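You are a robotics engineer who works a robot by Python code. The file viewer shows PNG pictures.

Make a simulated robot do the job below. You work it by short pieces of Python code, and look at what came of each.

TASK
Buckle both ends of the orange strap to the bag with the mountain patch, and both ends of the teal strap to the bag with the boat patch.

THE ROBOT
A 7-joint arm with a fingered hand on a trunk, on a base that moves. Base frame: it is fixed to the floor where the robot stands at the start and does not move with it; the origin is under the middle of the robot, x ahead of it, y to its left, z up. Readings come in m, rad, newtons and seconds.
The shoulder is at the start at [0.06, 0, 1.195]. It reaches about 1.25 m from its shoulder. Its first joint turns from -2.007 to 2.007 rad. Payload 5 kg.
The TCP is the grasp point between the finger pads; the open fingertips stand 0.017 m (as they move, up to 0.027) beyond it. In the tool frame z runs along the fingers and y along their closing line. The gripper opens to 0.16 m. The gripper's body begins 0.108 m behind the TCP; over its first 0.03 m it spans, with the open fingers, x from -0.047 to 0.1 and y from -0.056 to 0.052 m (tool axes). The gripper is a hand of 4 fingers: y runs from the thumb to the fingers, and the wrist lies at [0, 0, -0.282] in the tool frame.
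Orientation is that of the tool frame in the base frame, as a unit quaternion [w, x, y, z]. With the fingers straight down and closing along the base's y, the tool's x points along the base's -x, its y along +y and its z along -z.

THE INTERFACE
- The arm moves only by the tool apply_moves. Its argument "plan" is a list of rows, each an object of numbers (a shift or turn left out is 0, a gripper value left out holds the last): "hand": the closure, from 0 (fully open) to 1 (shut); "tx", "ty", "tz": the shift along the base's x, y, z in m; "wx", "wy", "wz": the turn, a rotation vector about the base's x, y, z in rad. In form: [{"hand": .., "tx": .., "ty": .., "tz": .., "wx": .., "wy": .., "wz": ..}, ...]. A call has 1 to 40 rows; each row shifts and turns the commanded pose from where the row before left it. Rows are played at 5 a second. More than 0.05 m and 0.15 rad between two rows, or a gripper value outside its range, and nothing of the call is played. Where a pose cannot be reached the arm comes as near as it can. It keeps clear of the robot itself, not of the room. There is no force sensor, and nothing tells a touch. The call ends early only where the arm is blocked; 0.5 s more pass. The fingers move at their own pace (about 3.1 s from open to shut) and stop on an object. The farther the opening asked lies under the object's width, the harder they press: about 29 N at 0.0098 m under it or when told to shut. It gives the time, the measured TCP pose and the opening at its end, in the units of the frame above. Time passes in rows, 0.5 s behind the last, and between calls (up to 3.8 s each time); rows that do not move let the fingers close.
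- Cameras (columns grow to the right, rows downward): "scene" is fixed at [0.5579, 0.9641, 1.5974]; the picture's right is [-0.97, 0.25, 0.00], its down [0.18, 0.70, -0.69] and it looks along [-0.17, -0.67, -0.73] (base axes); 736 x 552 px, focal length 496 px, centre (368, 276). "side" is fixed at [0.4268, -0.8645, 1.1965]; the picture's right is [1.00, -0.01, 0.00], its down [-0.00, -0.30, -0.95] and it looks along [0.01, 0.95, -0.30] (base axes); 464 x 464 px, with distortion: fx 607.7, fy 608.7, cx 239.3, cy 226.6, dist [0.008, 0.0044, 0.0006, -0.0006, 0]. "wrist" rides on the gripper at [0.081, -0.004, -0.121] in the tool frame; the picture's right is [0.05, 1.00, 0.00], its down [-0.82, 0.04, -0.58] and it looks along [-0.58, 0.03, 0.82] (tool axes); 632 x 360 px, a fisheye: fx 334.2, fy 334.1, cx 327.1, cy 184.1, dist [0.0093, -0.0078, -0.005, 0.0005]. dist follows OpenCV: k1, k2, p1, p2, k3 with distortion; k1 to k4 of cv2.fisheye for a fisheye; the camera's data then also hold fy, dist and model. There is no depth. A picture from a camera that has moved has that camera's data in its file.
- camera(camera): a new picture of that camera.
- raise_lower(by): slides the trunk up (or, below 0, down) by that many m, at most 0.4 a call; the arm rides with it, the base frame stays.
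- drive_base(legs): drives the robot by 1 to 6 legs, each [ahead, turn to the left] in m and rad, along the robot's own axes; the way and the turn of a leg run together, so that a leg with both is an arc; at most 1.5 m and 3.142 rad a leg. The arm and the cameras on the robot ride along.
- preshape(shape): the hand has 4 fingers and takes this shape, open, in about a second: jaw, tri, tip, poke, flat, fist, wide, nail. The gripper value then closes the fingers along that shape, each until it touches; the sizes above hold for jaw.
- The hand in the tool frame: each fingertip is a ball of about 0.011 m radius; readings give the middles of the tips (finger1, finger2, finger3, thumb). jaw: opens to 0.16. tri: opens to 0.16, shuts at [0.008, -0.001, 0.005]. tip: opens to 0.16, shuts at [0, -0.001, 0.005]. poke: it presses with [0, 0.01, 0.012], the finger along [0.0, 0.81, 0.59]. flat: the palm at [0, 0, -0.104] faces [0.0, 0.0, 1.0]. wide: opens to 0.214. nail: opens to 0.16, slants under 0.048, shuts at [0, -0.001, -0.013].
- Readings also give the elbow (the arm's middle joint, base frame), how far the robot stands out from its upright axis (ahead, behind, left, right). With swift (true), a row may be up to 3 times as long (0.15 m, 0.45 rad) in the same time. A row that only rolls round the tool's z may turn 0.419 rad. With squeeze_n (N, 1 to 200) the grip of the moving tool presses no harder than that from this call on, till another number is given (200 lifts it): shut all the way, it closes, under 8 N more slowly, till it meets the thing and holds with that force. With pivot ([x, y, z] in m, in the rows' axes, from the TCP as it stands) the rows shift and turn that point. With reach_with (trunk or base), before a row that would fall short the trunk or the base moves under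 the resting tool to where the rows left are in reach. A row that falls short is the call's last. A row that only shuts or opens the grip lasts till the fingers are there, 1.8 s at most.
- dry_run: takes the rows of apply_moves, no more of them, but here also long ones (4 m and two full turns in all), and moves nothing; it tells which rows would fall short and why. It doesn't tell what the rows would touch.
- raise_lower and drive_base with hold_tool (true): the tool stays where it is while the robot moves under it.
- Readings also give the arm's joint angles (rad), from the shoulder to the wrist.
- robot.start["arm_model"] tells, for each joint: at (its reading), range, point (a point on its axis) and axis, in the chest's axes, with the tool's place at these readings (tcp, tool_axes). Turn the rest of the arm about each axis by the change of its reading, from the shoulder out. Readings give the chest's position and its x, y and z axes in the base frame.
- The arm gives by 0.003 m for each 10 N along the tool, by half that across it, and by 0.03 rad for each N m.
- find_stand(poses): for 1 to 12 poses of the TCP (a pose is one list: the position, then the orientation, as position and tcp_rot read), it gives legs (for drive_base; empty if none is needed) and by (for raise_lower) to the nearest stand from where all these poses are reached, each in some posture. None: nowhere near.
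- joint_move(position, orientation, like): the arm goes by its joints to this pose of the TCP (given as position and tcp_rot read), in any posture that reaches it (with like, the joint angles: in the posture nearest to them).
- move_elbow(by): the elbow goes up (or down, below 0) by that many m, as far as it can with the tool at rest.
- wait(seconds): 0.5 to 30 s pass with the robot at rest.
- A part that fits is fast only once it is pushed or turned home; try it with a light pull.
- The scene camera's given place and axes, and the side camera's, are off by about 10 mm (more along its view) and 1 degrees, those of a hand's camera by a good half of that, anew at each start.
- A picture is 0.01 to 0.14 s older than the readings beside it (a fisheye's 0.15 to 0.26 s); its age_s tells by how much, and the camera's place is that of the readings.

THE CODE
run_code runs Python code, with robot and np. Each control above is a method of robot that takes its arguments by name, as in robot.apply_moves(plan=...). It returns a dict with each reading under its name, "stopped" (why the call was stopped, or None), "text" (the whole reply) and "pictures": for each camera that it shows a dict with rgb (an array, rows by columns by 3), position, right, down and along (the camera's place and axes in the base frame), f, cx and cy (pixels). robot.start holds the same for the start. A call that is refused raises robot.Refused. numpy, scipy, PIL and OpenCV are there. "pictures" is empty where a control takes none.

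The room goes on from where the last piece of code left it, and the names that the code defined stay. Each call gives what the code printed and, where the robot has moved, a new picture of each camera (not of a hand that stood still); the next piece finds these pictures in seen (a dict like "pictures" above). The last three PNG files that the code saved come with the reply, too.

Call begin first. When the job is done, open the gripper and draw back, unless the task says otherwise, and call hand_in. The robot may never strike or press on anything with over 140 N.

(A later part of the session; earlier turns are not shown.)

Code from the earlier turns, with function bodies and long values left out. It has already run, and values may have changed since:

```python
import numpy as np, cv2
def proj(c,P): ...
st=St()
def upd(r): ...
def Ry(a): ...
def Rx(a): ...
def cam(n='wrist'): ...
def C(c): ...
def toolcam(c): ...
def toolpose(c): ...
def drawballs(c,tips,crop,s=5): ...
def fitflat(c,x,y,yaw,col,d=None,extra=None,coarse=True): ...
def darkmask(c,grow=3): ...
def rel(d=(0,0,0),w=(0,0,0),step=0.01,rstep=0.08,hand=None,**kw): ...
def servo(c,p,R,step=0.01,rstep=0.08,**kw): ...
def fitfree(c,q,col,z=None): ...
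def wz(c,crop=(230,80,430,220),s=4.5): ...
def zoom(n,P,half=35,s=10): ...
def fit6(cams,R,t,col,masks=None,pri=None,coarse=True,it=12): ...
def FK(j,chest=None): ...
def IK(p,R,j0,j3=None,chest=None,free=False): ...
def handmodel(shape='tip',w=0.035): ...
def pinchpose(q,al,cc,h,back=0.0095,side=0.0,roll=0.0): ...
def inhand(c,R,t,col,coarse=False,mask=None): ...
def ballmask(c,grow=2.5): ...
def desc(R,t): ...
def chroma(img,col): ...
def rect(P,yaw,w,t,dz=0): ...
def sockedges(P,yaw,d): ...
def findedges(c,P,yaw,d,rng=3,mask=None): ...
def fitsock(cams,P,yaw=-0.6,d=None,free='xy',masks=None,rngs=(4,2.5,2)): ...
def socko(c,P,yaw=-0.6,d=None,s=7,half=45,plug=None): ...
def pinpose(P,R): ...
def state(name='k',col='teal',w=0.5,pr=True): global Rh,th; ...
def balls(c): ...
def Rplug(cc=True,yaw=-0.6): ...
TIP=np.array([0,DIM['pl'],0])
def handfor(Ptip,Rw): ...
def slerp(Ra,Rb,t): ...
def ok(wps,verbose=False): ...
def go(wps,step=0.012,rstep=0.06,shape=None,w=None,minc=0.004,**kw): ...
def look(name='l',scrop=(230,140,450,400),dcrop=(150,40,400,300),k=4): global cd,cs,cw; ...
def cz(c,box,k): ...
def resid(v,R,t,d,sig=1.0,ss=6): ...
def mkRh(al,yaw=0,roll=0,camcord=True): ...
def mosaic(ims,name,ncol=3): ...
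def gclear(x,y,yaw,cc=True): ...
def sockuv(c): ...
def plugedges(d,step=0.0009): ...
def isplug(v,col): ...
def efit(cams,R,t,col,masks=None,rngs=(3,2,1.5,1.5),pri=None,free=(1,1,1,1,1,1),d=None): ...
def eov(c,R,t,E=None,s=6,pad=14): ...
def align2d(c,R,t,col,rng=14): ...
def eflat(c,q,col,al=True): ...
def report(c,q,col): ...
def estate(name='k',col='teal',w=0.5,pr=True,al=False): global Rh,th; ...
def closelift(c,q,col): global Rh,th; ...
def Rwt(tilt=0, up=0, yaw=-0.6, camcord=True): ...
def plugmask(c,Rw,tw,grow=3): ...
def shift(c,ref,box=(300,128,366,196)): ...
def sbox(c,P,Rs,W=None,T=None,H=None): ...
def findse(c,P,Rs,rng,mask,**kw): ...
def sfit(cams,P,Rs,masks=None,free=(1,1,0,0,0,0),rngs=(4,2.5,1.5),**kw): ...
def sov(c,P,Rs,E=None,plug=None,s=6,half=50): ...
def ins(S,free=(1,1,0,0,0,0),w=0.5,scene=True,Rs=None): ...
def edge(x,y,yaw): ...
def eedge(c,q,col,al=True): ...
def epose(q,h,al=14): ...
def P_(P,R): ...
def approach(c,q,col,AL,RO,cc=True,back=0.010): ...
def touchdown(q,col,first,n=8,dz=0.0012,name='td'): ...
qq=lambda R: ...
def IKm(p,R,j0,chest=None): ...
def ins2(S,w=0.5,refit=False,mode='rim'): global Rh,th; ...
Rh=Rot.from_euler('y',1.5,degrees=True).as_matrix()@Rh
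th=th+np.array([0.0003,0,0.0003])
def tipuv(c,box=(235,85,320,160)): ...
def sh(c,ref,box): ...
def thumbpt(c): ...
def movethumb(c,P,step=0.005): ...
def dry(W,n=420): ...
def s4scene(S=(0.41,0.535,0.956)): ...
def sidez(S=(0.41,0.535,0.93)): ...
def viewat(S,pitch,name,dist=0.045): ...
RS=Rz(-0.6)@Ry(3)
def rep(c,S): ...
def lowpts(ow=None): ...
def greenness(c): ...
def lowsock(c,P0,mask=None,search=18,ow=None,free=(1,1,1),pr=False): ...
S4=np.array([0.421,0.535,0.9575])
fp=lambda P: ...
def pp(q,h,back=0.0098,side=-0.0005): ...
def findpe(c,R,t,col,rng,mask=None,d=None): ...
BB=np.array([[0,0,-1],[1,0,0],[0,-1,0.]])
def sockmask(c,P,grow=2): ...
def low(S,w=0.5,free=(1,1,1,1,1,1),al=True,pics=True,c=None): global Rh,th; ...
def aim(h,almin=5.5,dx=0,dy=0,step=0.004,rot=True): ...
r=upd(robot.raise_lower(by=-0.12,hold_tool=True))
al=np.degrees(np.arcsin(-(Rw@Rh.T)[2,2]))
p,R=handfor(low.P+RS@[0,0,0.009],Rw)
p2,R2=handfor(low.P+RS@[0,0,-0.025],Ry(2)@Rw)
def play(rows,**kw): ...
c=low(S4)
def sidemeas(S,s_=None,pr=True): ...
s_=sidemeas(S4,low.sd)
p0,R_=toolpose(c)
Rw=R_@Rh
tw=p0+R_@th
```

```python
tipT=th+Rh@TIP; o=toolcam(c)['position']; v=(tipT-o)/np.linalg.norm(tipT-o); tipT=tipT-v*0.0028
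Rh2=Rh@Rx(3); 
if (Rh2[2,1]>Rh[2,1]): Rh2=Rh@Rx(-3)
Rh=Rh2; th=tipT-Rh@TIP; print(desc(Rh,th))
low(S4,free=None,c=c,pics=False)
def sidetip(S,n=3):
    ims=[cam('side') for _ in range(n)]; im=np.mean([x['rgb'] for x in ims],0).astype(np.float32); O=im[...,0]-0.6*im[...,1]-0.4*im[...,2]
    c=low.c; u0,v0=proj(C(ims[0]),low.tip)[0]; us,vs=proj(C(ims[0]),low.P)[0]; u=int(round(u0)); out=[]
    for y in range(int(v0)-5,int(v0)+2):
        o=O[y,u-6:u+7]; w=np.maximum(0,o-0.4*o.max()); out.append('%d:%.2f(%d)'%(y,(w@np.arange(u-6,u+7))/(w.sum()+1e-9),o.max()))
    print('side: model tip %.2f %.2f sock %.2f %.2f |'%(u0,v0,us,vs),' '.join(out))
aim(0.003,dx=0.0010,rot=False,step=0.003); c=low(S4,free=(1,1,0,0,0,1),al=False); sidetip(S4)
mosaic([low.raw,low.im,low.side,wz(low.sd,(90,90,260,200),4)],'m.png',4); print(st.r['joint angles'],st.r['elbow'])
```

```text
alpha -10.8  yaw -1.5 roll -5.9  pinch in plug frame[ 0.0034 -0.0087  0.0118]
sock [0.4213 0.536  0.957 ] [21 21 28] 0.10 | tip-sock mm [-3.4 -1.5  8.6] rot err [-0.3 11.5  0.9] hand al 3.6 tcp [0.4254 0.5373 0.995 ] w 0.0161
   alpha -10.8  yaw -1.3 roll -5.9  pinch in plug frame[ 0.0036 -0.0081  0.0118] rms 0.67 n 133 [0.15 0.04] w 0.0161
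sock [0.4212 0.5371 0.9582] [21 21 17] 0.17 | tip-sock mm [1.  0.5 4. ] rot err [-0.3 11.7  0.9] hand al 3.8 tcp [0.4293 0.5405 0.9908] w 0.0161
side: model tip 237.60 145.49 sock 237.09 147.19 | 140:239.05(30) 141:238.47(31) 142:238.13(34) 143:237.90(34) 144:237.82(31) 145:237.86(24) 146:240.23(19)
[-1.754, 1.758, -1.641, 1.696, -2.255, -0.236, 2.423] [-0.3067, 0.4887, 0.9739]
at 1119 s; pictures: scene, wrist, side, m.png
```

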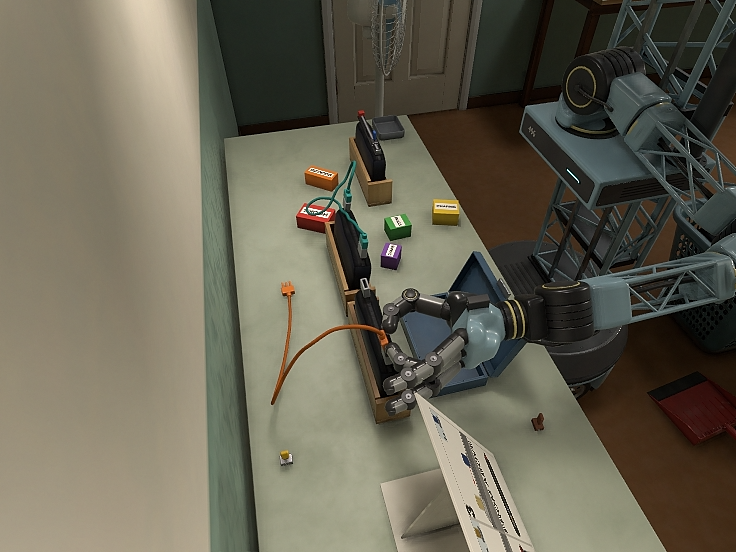

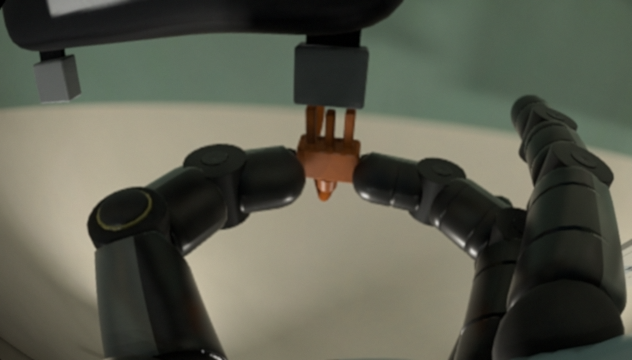

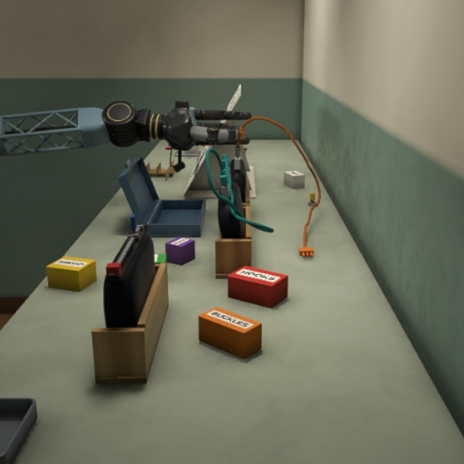

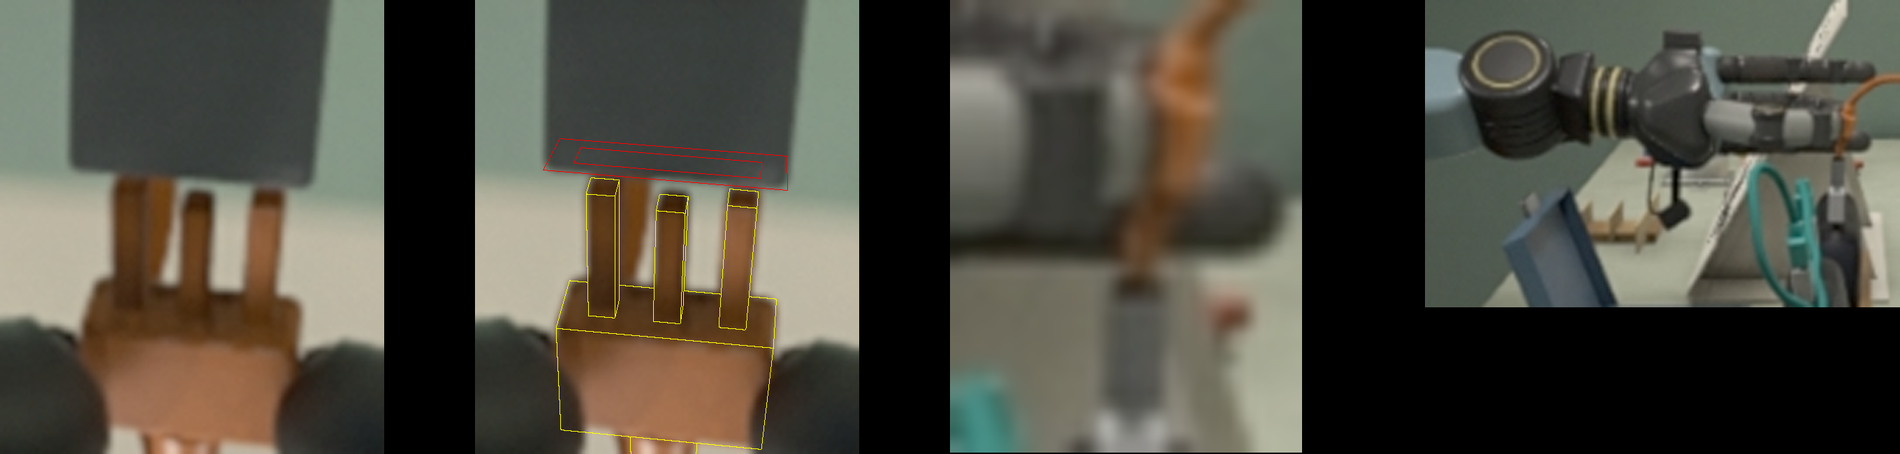

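```python
t=dry([(st.p+[-0.005,0,-0.028],st.R)]); print(t)
if 'every row' not in t:
    r=upd(robot.raise_lower(by=-0.06,hold_tool=True)); print(dry([(st.p+[-0.005,0,-0.028],st.R)])); c=low(S4,free=None)
aim(0.0015,dx=0.0003,rot=False,step=0.003); c=low(S4,free=(1,1,0,0,0,0),al=False); sidetip(S4)
mosaic([low.raw,low.im,low.side,wz(low.sd,(90,90,260,200),4)],'m.png',4); print(st.r['joint angles'],st.r['elbow'])
```

```text
every row is in reach
   alpha -10.8  yaw -1.3 roll -5.9  pinch in plug frame[ 0.0036 -0.008   0.0118] rms 0.62 n 113 [0.05 0.04] w 0.0161
sock [0.4223 0.5355 0.9573] [21 21  6] 0.09 | tip-sock mm [ 0.3 -0.6  1.7] rot err [-0.2 11.5  0.9] hand al 3.6 tcp [0.4296 0.5379 0.9875] w 0.0161
side: model tip 237.27 146.46 sock 237.08 147.12 | 141:238.95(28) 142:238.21(30) 143:237.87(33) 144:237.66(33) 145:237.57(29) 146:238.51(21) 147:241.83(24)
[-1.758, 1.761, -1.637, 1.7, -2.251, -0.234, 2.423] [-0.3087, 0.4887, 0.9753]
at 1120 s; pictures: scene, wrist, side, m.png
```

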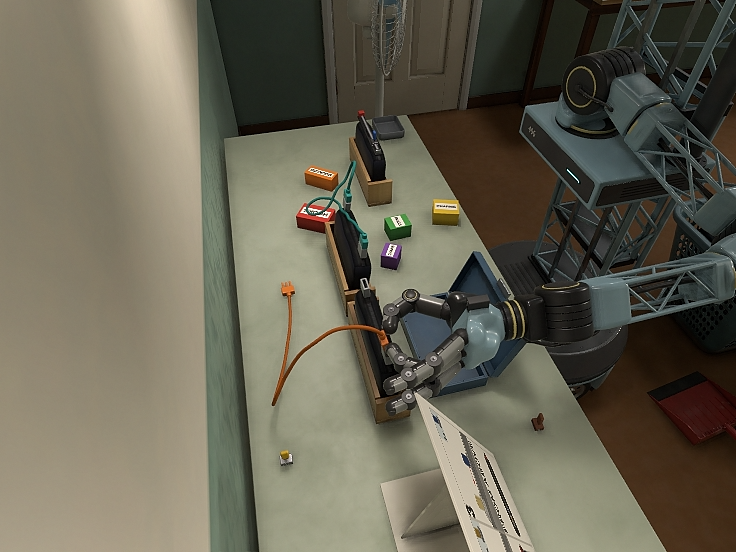

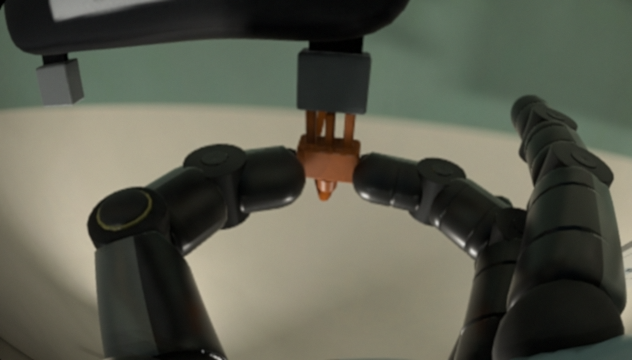

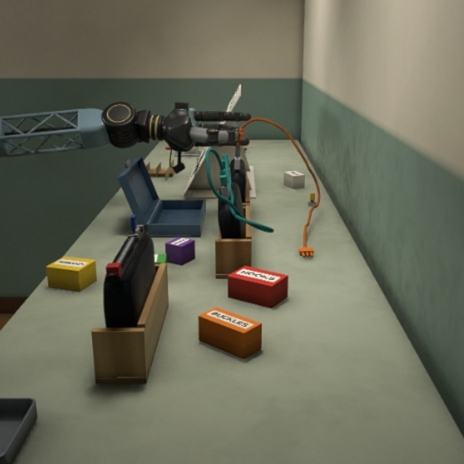

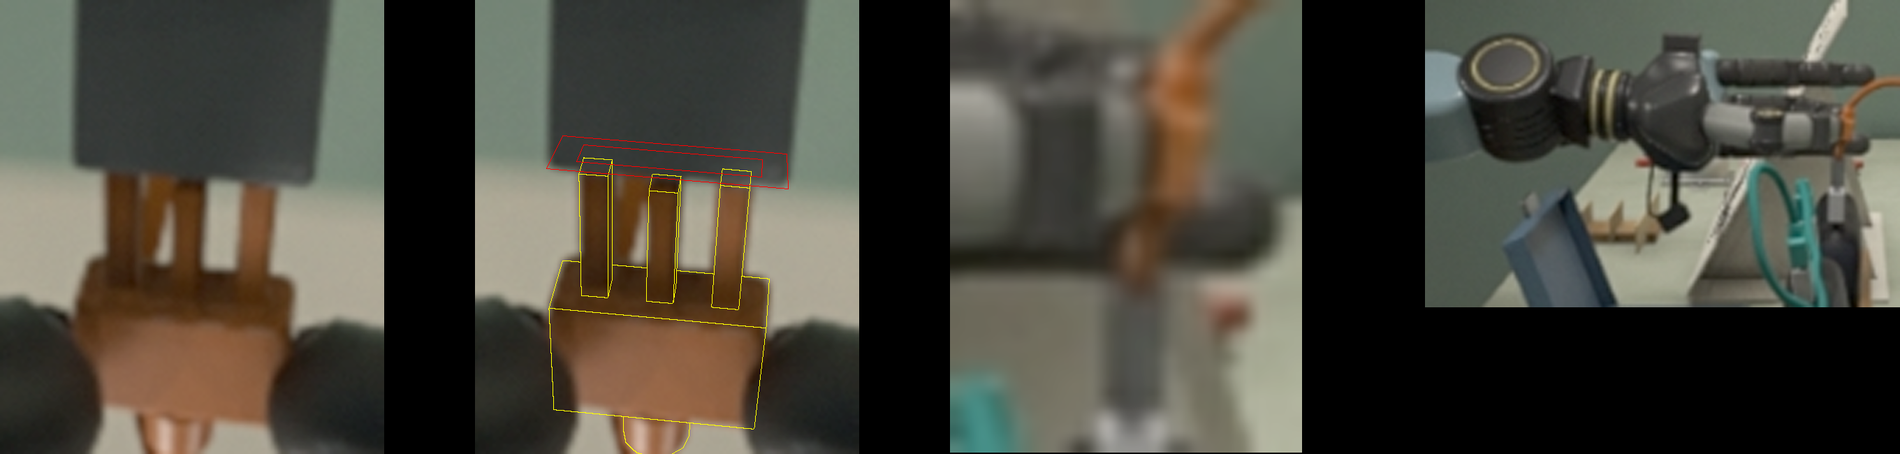

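```python
ref=c
rel((-0.0003,0.0005,0)); c=low(S4,free=None,pics=False)
if abs(low.d[1])>0.00045: rel((0,-0.7*low.d[1],0)); c=low(S4,free=None,pics=False)
rel((-0.0006,-0.5*low.d[1],-0.004),step=0.002); c=low(S4,free=None); print('slip',shift(c,ref,(300,135,362,185))); sidetip(S4)
mosaic([low.raw,low.im,low.side,wz(low.sd,(90,90,260,200),4)],'m.png',4)
```

```text
sock [0.4227 0.5356 0.9574] [21 21  6] 0.09 | tip-sock mm [ 0.1 -0.2  1.2] rot err [-0.2 11.5  0.9] hand al 3.6 tcp [0.4297 0.5383 0.9871] w 0.0161
sock [0.4181 0.5367 0.9567] [21 21  6] 0.11 | tip-sock mm [ 1.4 -0.1 -1.3] rot err [-0.3 11.5  0.8] hand al 3.6 tcp [0.4263 0.5395 0.9839] w 0.0157
slip [ 0.3  -0.27  0.99]
side: model tip 236.15 148.03 sock 235.57 147.45 | 143:237.61(30) 144:237.26(31) 145:237.01(27) 146:237.20(19) 147:238.68(15) 148:240.49(17) 149:237.85(14)
at 1123 s; pictures: scene, wrist, side, m.png
```

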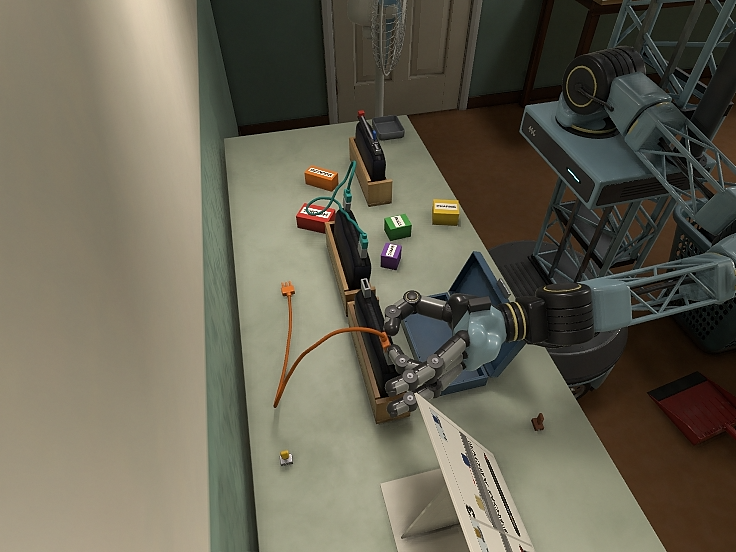

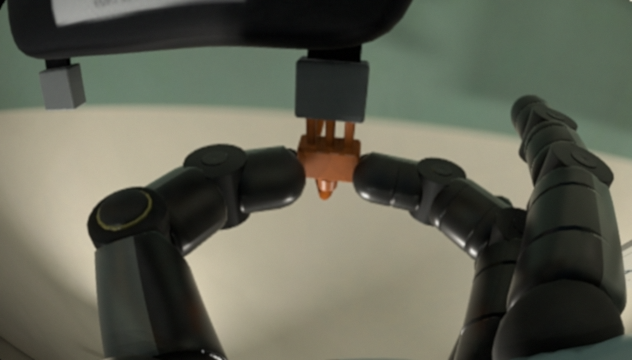

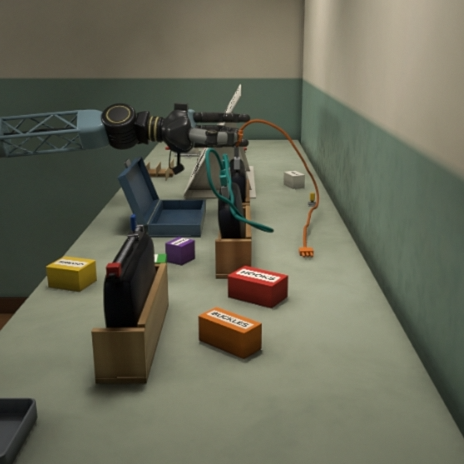

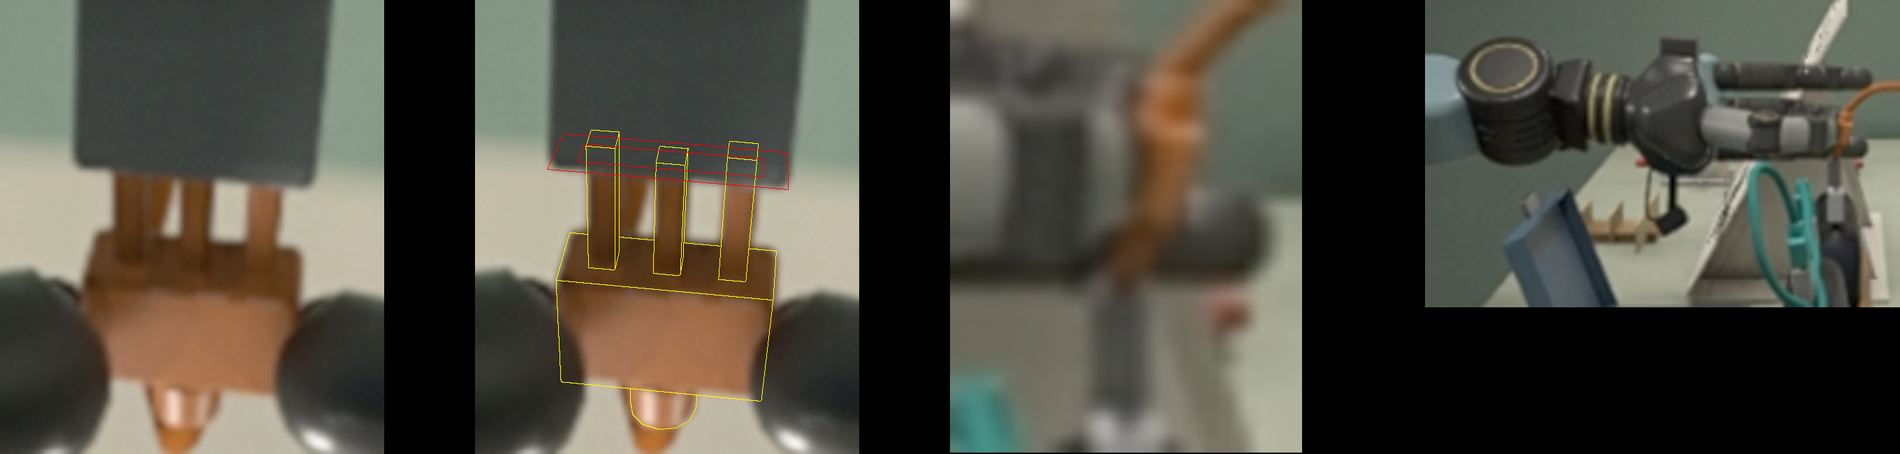

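```python
def sidesock(S,s_):
    im=s_['rgb'].astype(np.float32).mean(2); u0,v0=proj(C(s_),np.array(S))[0]; u=int(round(u0)); v=int(round(v0))
    print('side sock rows:',np.arange(u-6,u+6)); print('               ',im[v+2:v+6,u-6:u+6].mean(0).round().astype(int))
sidesock(S4,low.sd)
rel((0,0,-0.003),step=0.0015); c=low(S4,free=None); print('slip',shift(c,ref,(300,140,362,185))); sidetip(S4); sidesock(S4,low.sd)
mosaic([low.raw,low.im,low.side,wz(low.sd,(90,90,260,200),4)],'m.png',4)
```

```text
side sock rows: [232 233 234 235 236 237 238 239 240 241 242 243]
                [82 78 59 47 47 48 65 90 87 79 81 81]
sock [0.4198 0.5364 0.9583] [21 21  7] 0.11 | tip-sock mm [ 1.3 -0.3 -2. ] rot err [-0.2 11.6  0.9] hand al 3.7 tcp [0.4278 0.539  0.9848] w 0.0158
slip [ 0.74 -0.08  0.98]
side: model tip 237.06 147.98 sock 236.56 147.09 | 142:238.77(31) 143:237.96(29) 144:237.50(27) 145:237.35(26) 146:238.20(21) 147:241.90(25) 148:242.77(29)
side sock rows: [232 233 234 235 236 237 238 239 240 241 242 243]
                [83 82 64 50 49 50 54 78 85 79 80 81]
at 1124 s; pictures: scene, wrist, side, m.png
```

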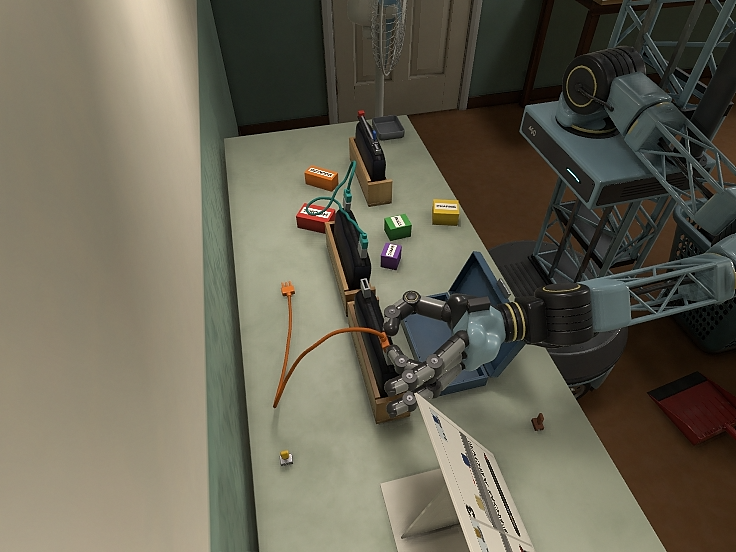

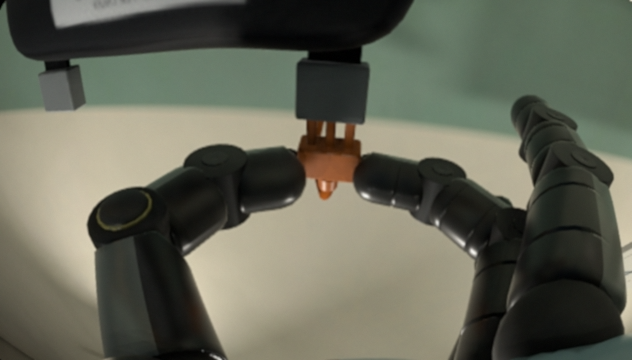

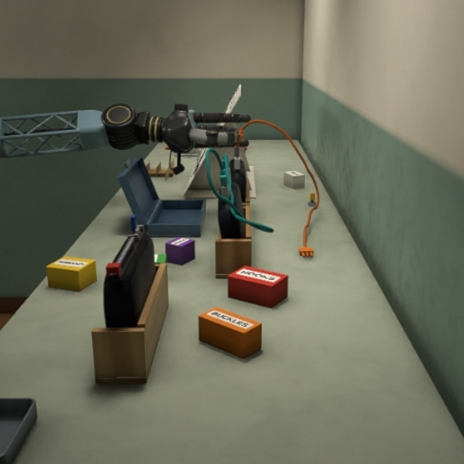

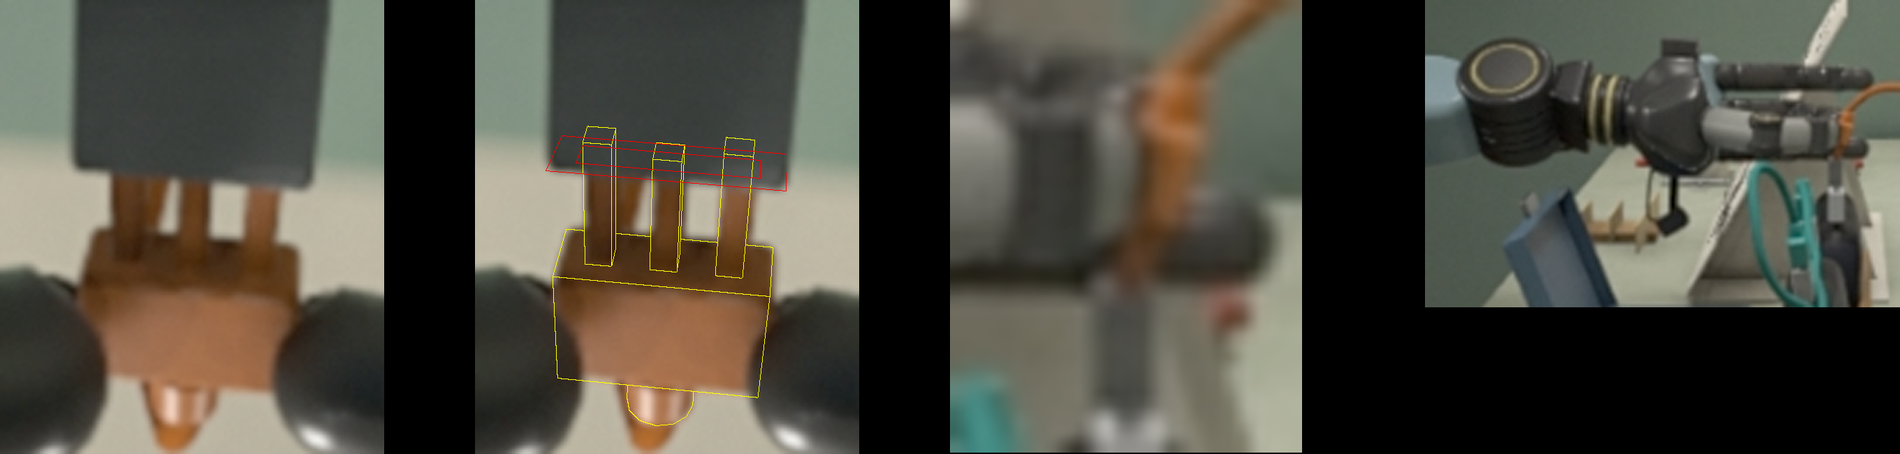

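```python
ims=[]
def avgside(n=4):
    xs=[cam('side') for _ in range(n)]; s_=dict(xs[0]); s_['rgb']=np.mean([x['rgb'] for x in xs],0).astype(np.uint8); return s_
def sz(s_,S,k=16):
    u,v=proj(C(s_),np.array(S))[0].astype(int); im=cv2.resize(s_['rgb'][v-20:v+12,u-11:u+13],None,fx=k,fy=k,interpolation=cv2.INTER_LANCZOS4); return (255*np.clip(im/170.,0,1)**0.7).astype(np.uint8)
ims.append(sz(avgside(),S4)); raws=[low.raw]
for dz in (0.003,0.002):
    rel((0,0,dz),step=0.0015); c=low(S4,free=None); print('slip',shift(c,ref,(300,140,362,185))); sidetip(S4); sidesock(S4,low.sd); ims.append(sz(avgside(),S4)); raws.append(low.raw)
mosaic(ims,'m.png',3); mosaic(raws,'n.png',3)
```

```text
sock [0.4197 0.5362 0.9584] [21 21  6] 0.09 | tip-sock mm [ 0.9 -0.4 -1.9] rot err [-0.2 11.6  0.9] hand al 3.7 tcp [0.4274 0.5387 0.985 ] w 0.0157
slip [ 0.66 -0.24  0.97]
side: model tip 236.86 147.92 sock 236.52 147.08 | 142:238.50(31) 143:237.73(30) 144:237.33(31) 145:237.12(29) 146:237.94(21) 147:241.56(24) 148:242.79(30)
side sock rows: [232 233 234 235 236 237 238 239 240 241 242 243]
                [83 81 62 48 49 50 56 82 86 79 81 81]
sock [0.4184 0.5367 0.9584] [21 21  7] 0.11 | tip-sock mm [ 1.6 -0.2 -1.4] rot err [-0.1 11.6  0.7] hand al 3.7 tcp [0.4268 0.5393 0.9855] w 0.0167
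slip [0.58 0.07 0.98]
side: model tip 237.17 146.79 sock 236.52 146.14 | 141:239.15(34) 142:238.27(29) 143:237.72(30) 144:237.56(29) 145:237.49(24) 146:238.86(17) 147:242.75(25)
side sock rows: [232 233 234 235 236 237 238 239 240 241 242 243]
                [82 81 66 51 51 52 54 73 84 80 81 81]
at 1127 s; pictures: scene, wrist, side, m.png, n.png
```

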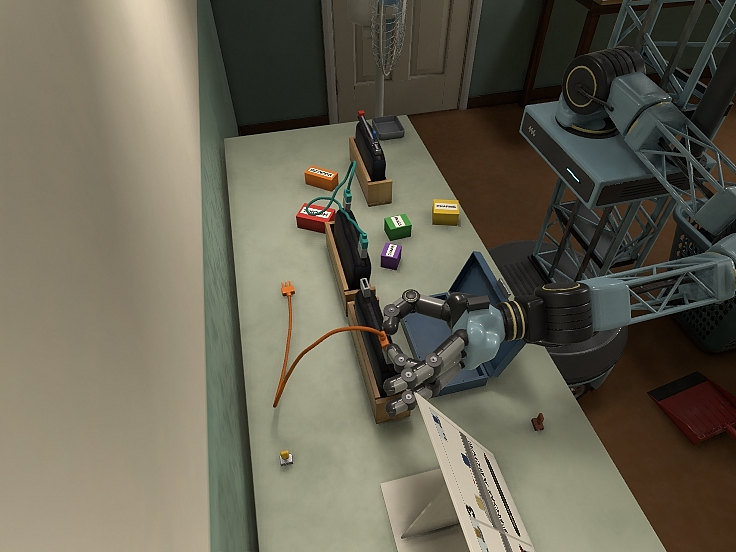

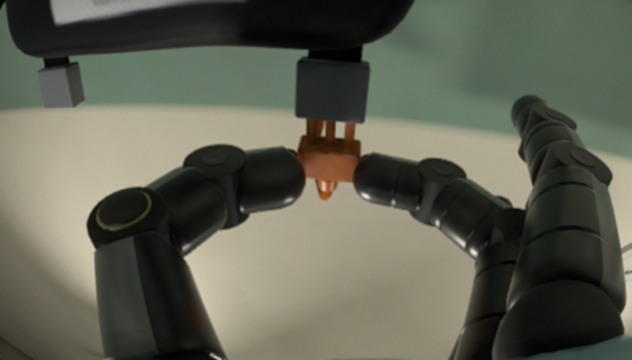

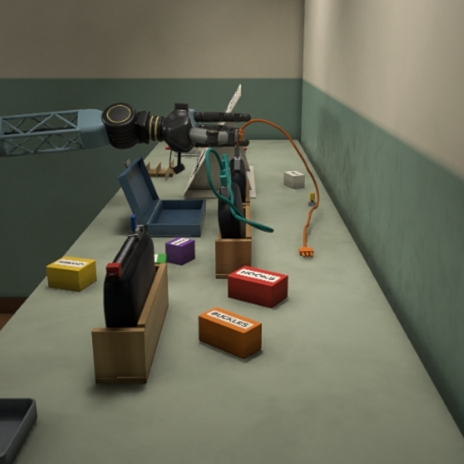

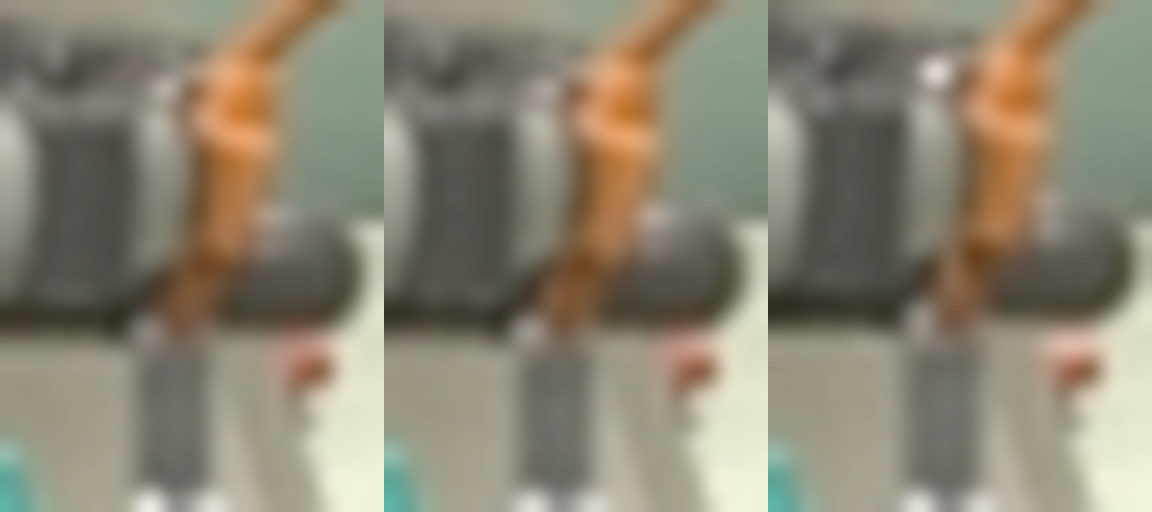

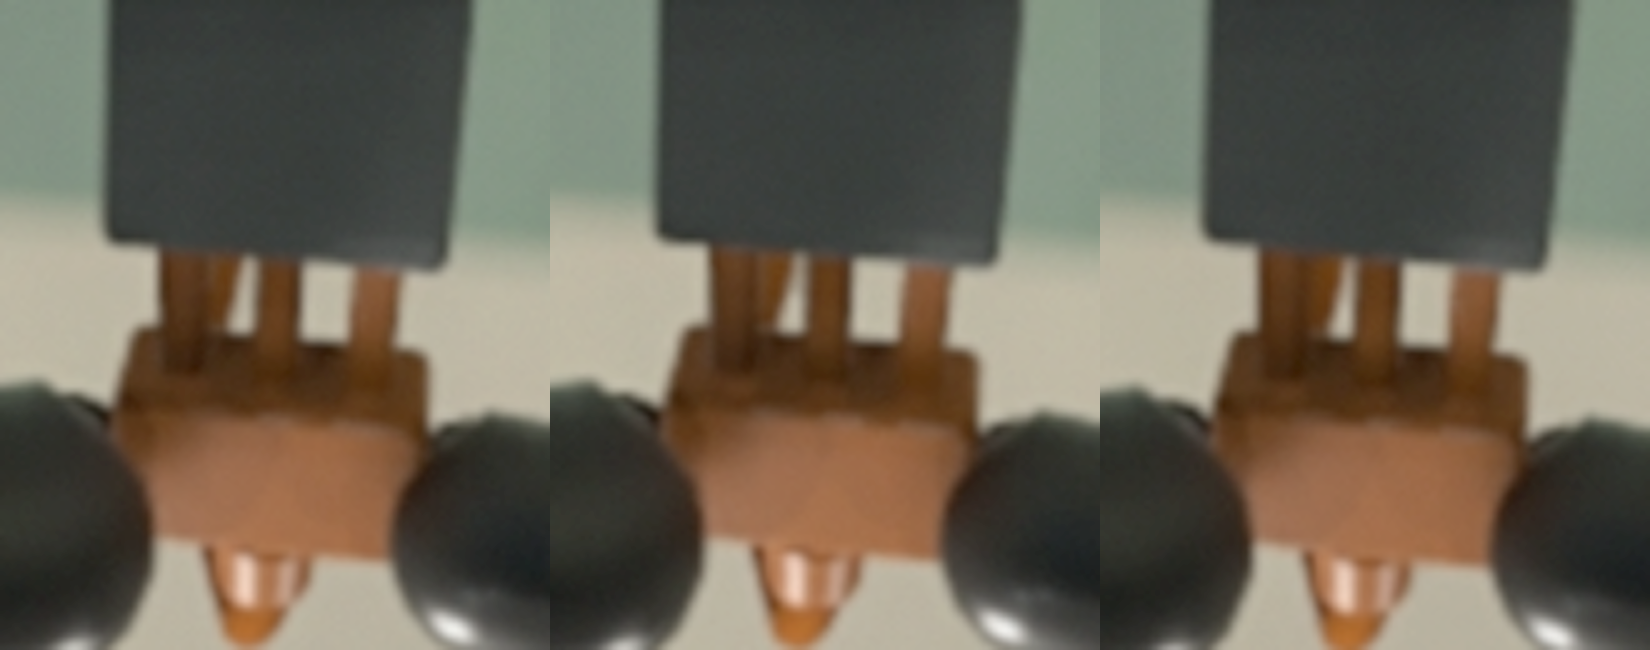

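```python
ims=[]; raws=[]
for dx in (-0.002,-0.002):
    rel((dx,0,0),step=0.0015); c=low(S4,free=None); print('slip',shift(c,ref,(300,140,362,185))); sidetip(S4); sidesock(S4,low.sd); ims.append(sz(avgside(),S4)); raws.append(low.raw)
mosaic(ims+raws,'m.png',4)
```

```text
sock [0.4168 0.5376 0.9571] [21 21  5] 0.10 | tip-sock mm [ 1.9 -0.6 -0.1] rot err [-0.3 11.5  0.8] hand al 3.6 tcp [0.4255 0.5399 0.9855] w 0.0169
slip [0.43 0.1  0.98]
side: model tip 236.21 146.90 sock 235.40 146.77 | 141:238.19(36) 142:237.41(30) 143:236.70(31) 144:236.31(31) 145:236.12(29) 146:236.20(21) 147:237.14(15)
side sock rows: [232 233 234 235 236 237 238 239 240 241 242 243]
                [82 68 46 43 45 47 71 96 87 79 80 80]
sock [0.4169 0.5374 0.958 ] [21 21  7] 0.12 | tip-sock mm [ 1.  -0.9 -0.6] rot err [-0.2 11.6  0.8] hand al 3.7 tcp [0.4247 0.5394 0.9859] w 0.0169
slip [0.59 0.18 0.98]
side: model tip 235.74 147.12 sock 235.33 146.79 | 142:237.03(23) 143:236.11(22) 144:235.66(24) 145:235.46(22) 146:235.93(17) 147:237.97(15) 148:239.79(17)
side sock rows: [232 233 234 235 236 237 238 239 240 241 242 243]
                [79 62 47 45 46 56 87 98 87 79 80 80]
at 1129 s; pictures: scene, wrist, side, m.png
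```

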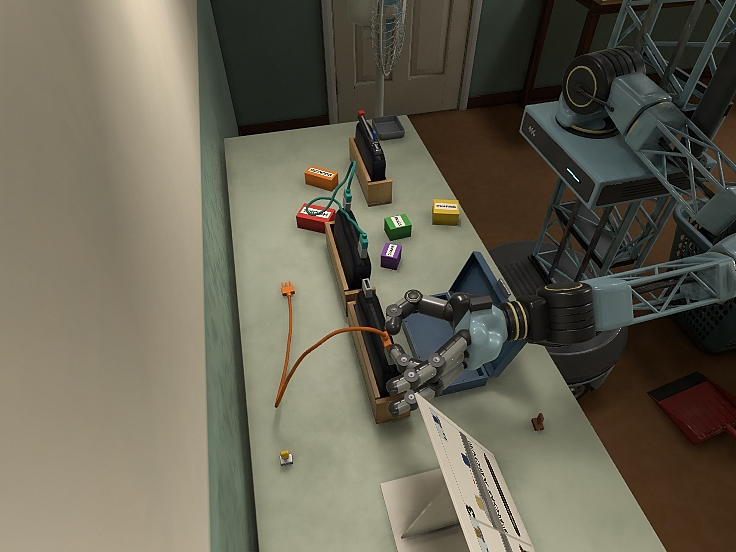

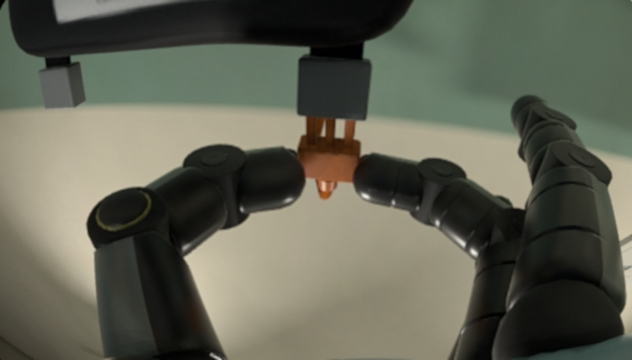

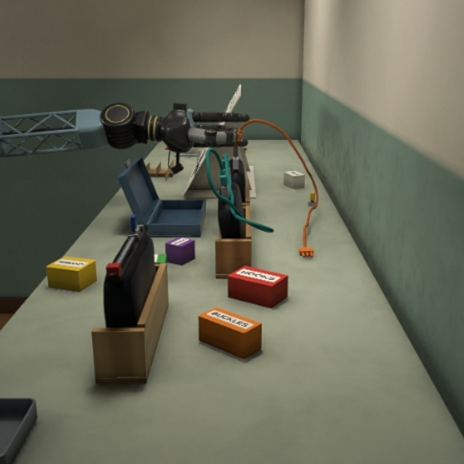

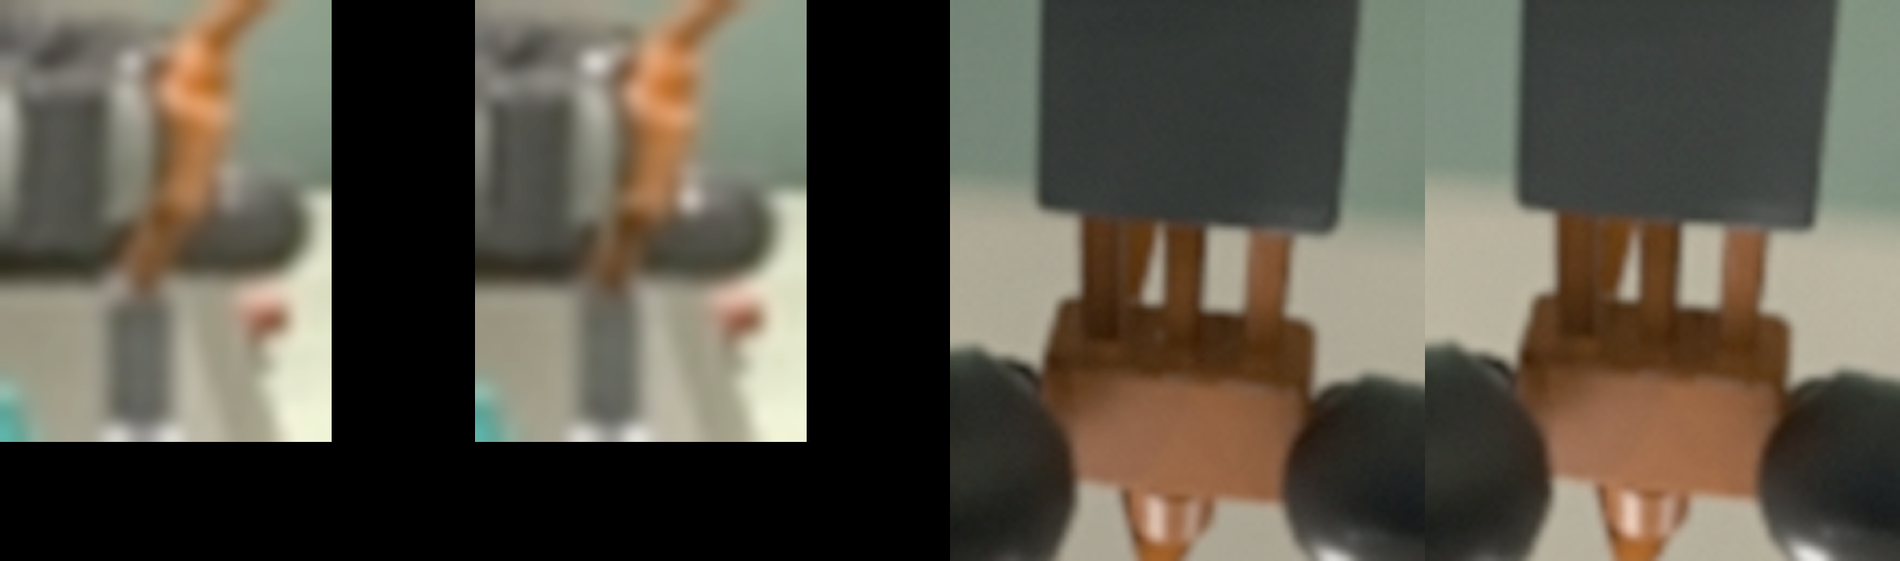

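```python
ims=[]; raws=[]
rel((0,0.0006,-0.001)); c=low(S4-[0.004,0,0],free=None,pics=False)
for dz in (-0.002,-0.002):
    rel((0,-0.5*low.d[1],dz),step=0.001); c=low(S4-[0.004,0,0],free=None); print('slip',shift(c,ref,(300,140,362,185))); sidetip(S4); sidesock(S4,low.sd); ims.append(sz(avgside(),S4)); raws.append(low.raw)
mosaic(ims+raws,'m.png',4)
```

```text
sock [0.4158 0.5364 0.958 ] [21 21  6] 0.13 | tip-sock mm [ 0.8 -0.3 -1. ] rot err [-0.2 11.5  0.8] hand al 3.6 tcp [0.4234 0.539  0.9855] w 0.0169
sock [0.4154 0.5373 0.957 ] [21 21  6] 0.11 | tip-sock mm [ 1.6 -0.8 -1.5] rot err [-0.2 11.6  0.8] hand al 3.7 tcp [0.4238 0.5394 0.984 ] w 0.0164
slip [ 1.03 -0.21  0.98]
side: model tip 235.60 147.11 sock 234.96 146.39 | 142:237.31(28) 143:236.60(23) 144:236.00(22) 145:235.70(21) 146:236.19(15) 147:238.51(14) 148:239.57(17)
side sock rows: [232 233 234 235 236 237 238 239 240 241 242 243]
                [ 75  50  43  46  46  63 100 102  87  78  79  80]
sock [0.4146 0.537  0.9572] [21 21  6] 0.10 | tip-sock mm [ 1.6 -0.7 -1.6] rot err [-0.3 11.5  0.8] hand al 3.6 tcp [0.4229 0.5393 0.984 ] w 0.016
slip [ 0.85 -0.01  0.98]
side: model tip 235.24 147.60 sock 234.60 146.82 | 142:236.98(31) 143:236.02(27) 144:235.52(27) 145:235.38(26) 146:235.47(20) 147:236.40(12) 148:236.17(10)
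side sock rows: [232 233 234 235 236 237 238 239 240 241 242 243]
                [ 71  47  45  47  51  77 103 101  87  78  79  81]
at 1133 s; pictures: scene, wrist, side, m.png
```

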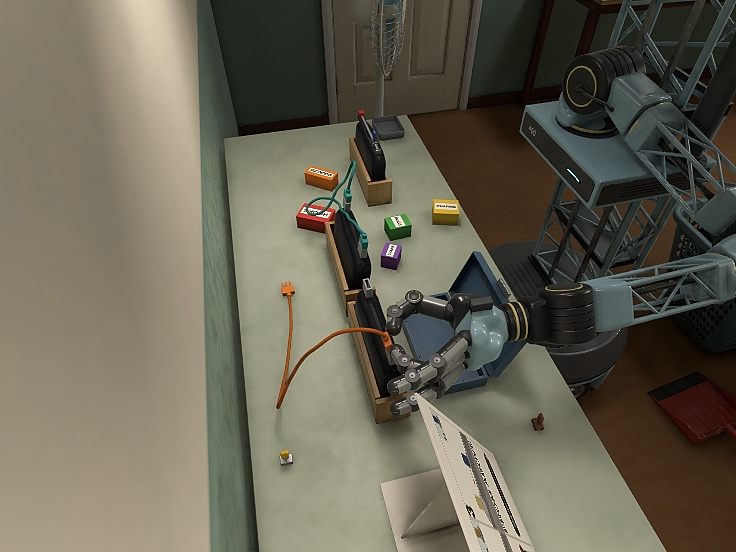

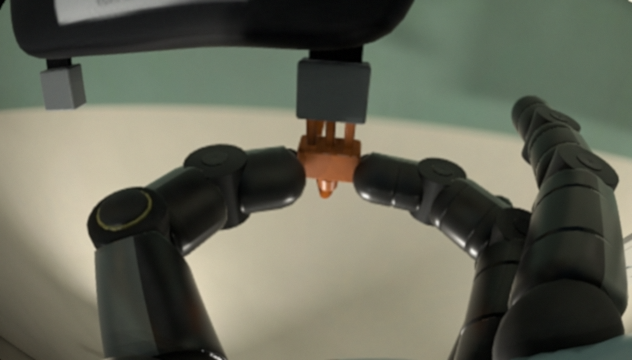

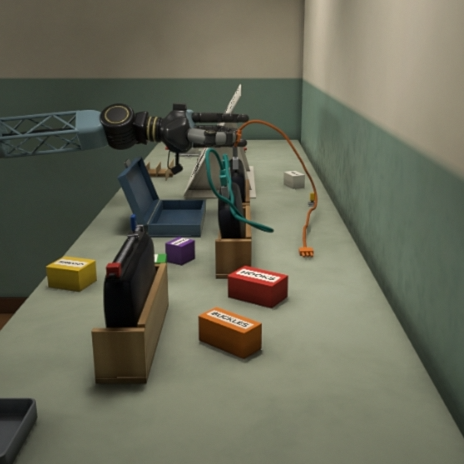

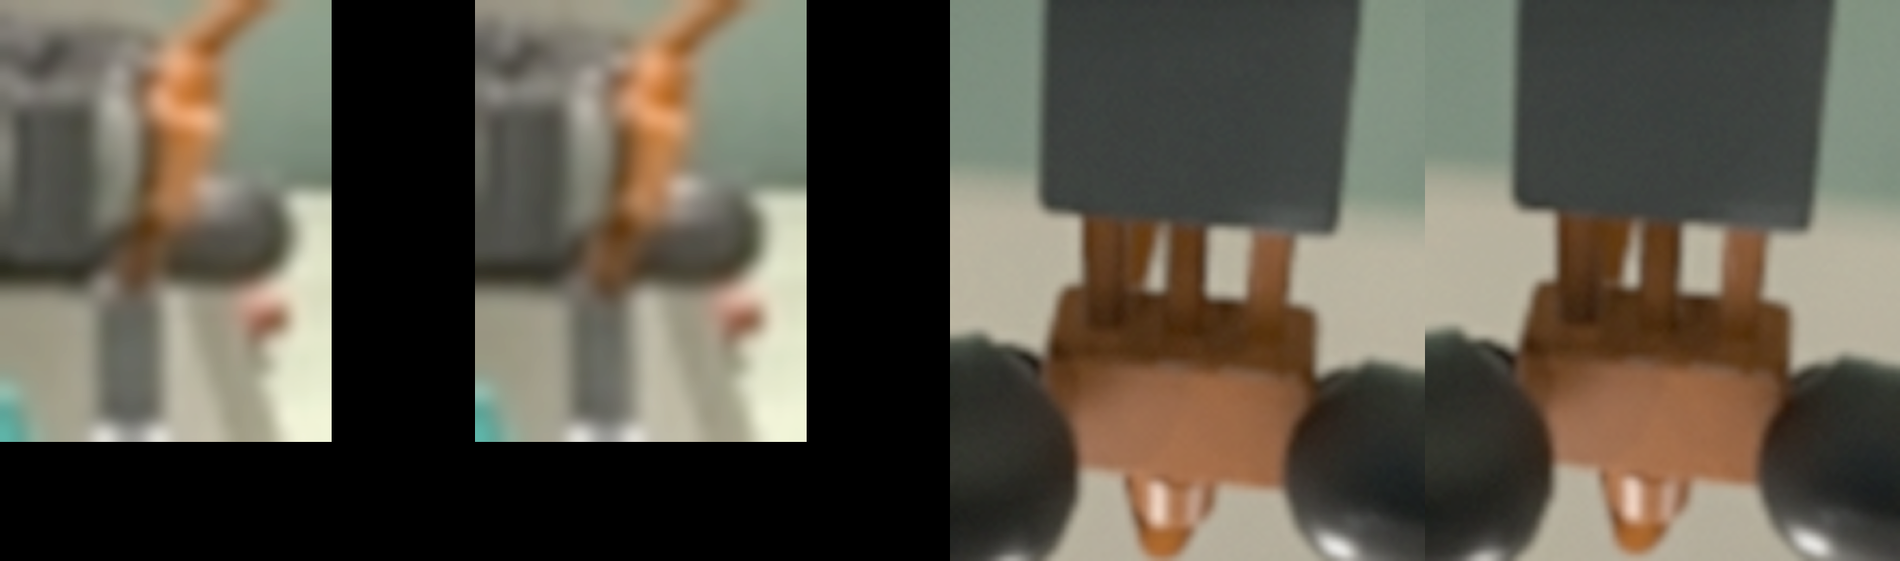

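```python
def sidenum(s_):
    im=s_['rgb'].astype(np.float32); O=im[...,0]-0.6*im[...,1]-0.4*im[...,2]; out=[]
    for y in (129,133,137,141,144):
        o=O[y,222:246]; w=np.maximum(0,o-0.45*o.max()); out.append('%d:%.2f(%d)'%(y,(w@np.arange(222,246))/(w.sum()+1e-9),o.max()))
    print('   side',' '.join(out))
ims=[]; raws=[]; Sc=low.P.copy()
rel((0,0.0003,0.0005))
for i in range(4):
    rel((-0.004,0,0),step=0.002); c=low(Sc-[0.003,0,0],free=None); Sc=low.P.copy(); print('   slip',shift(c,ref,(300,140,362,185))); s_=avgside(2); sidenum(s_); ims.append(sz(s_,S4-[0.014,0,0],14)); raws.append(low.raw)
    if st.r['gripper_width']<0.0145: break
mosaic(ims+raws,'m.png',4)
```

```text
sock [0.4121 0.5379 0.9578] [21 21  6] 0.15 | tip-sock mm [ 1.1 -0.6 -1.7] rot err [-0.2 11.5  0.8] hand al 3.6 tcp [0.4199 0.5402 0.9846] w 0.0158
   slip [ 0.74 -0.14  0.98]
   side 129:237.84(58) 133:236.93(80) 137:237.18(59) 141:236.30(40) 144:234.19(29)
sock [0.4114 0.5379 0.9572] [21 21  6] 0.13 | tip-sock mm [ 1.1 -0.6 -1.7] rot err [-0.2 11.5  0.8] hand al 3.6 tcp [0.4192 0.5402 0.984 ] w 0.0158
   slip [ 0.7  -0.09  0.98]
   side 129:237.54(60) 133:236.70(77) 137:236.81(61) 141:235.90(41) 144:234.06(25)
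sock [0.4114 0.5379 0.9572] [21 21  6] 0.15 | tip-sock mm [ 1.1 -0.6 -1.7] rot err [-0.2 11.5  0.8] hand al 3.6 tcp [0.4192 0.5402 0.984 ] w 0.0158
   slip [ 0.73 -0.1   0.98]
   side 129:237.51(59) 133:236.70(77) 137:236.81(60) 141:235.83(41) 144:234.09(23)
sock [0.4113 0.5379 0.9572] [21 21  6] 0.14 | tip-sock mm [ 1.1 -0.6 -1.6] rot err [-0.2 11.5  0.8] hand al 3.6 tcp [0.4192 0.5402 0.984 ] w 0.0158
   slip [ 0.72 -0.13  0.98]
   side 129:237.50(59) 133:236.71(78) 137:236.82(60) 141:235.89(41) 144:234.14(22)
at 1138 s; pictures: scene, wrist, side, m.png
```

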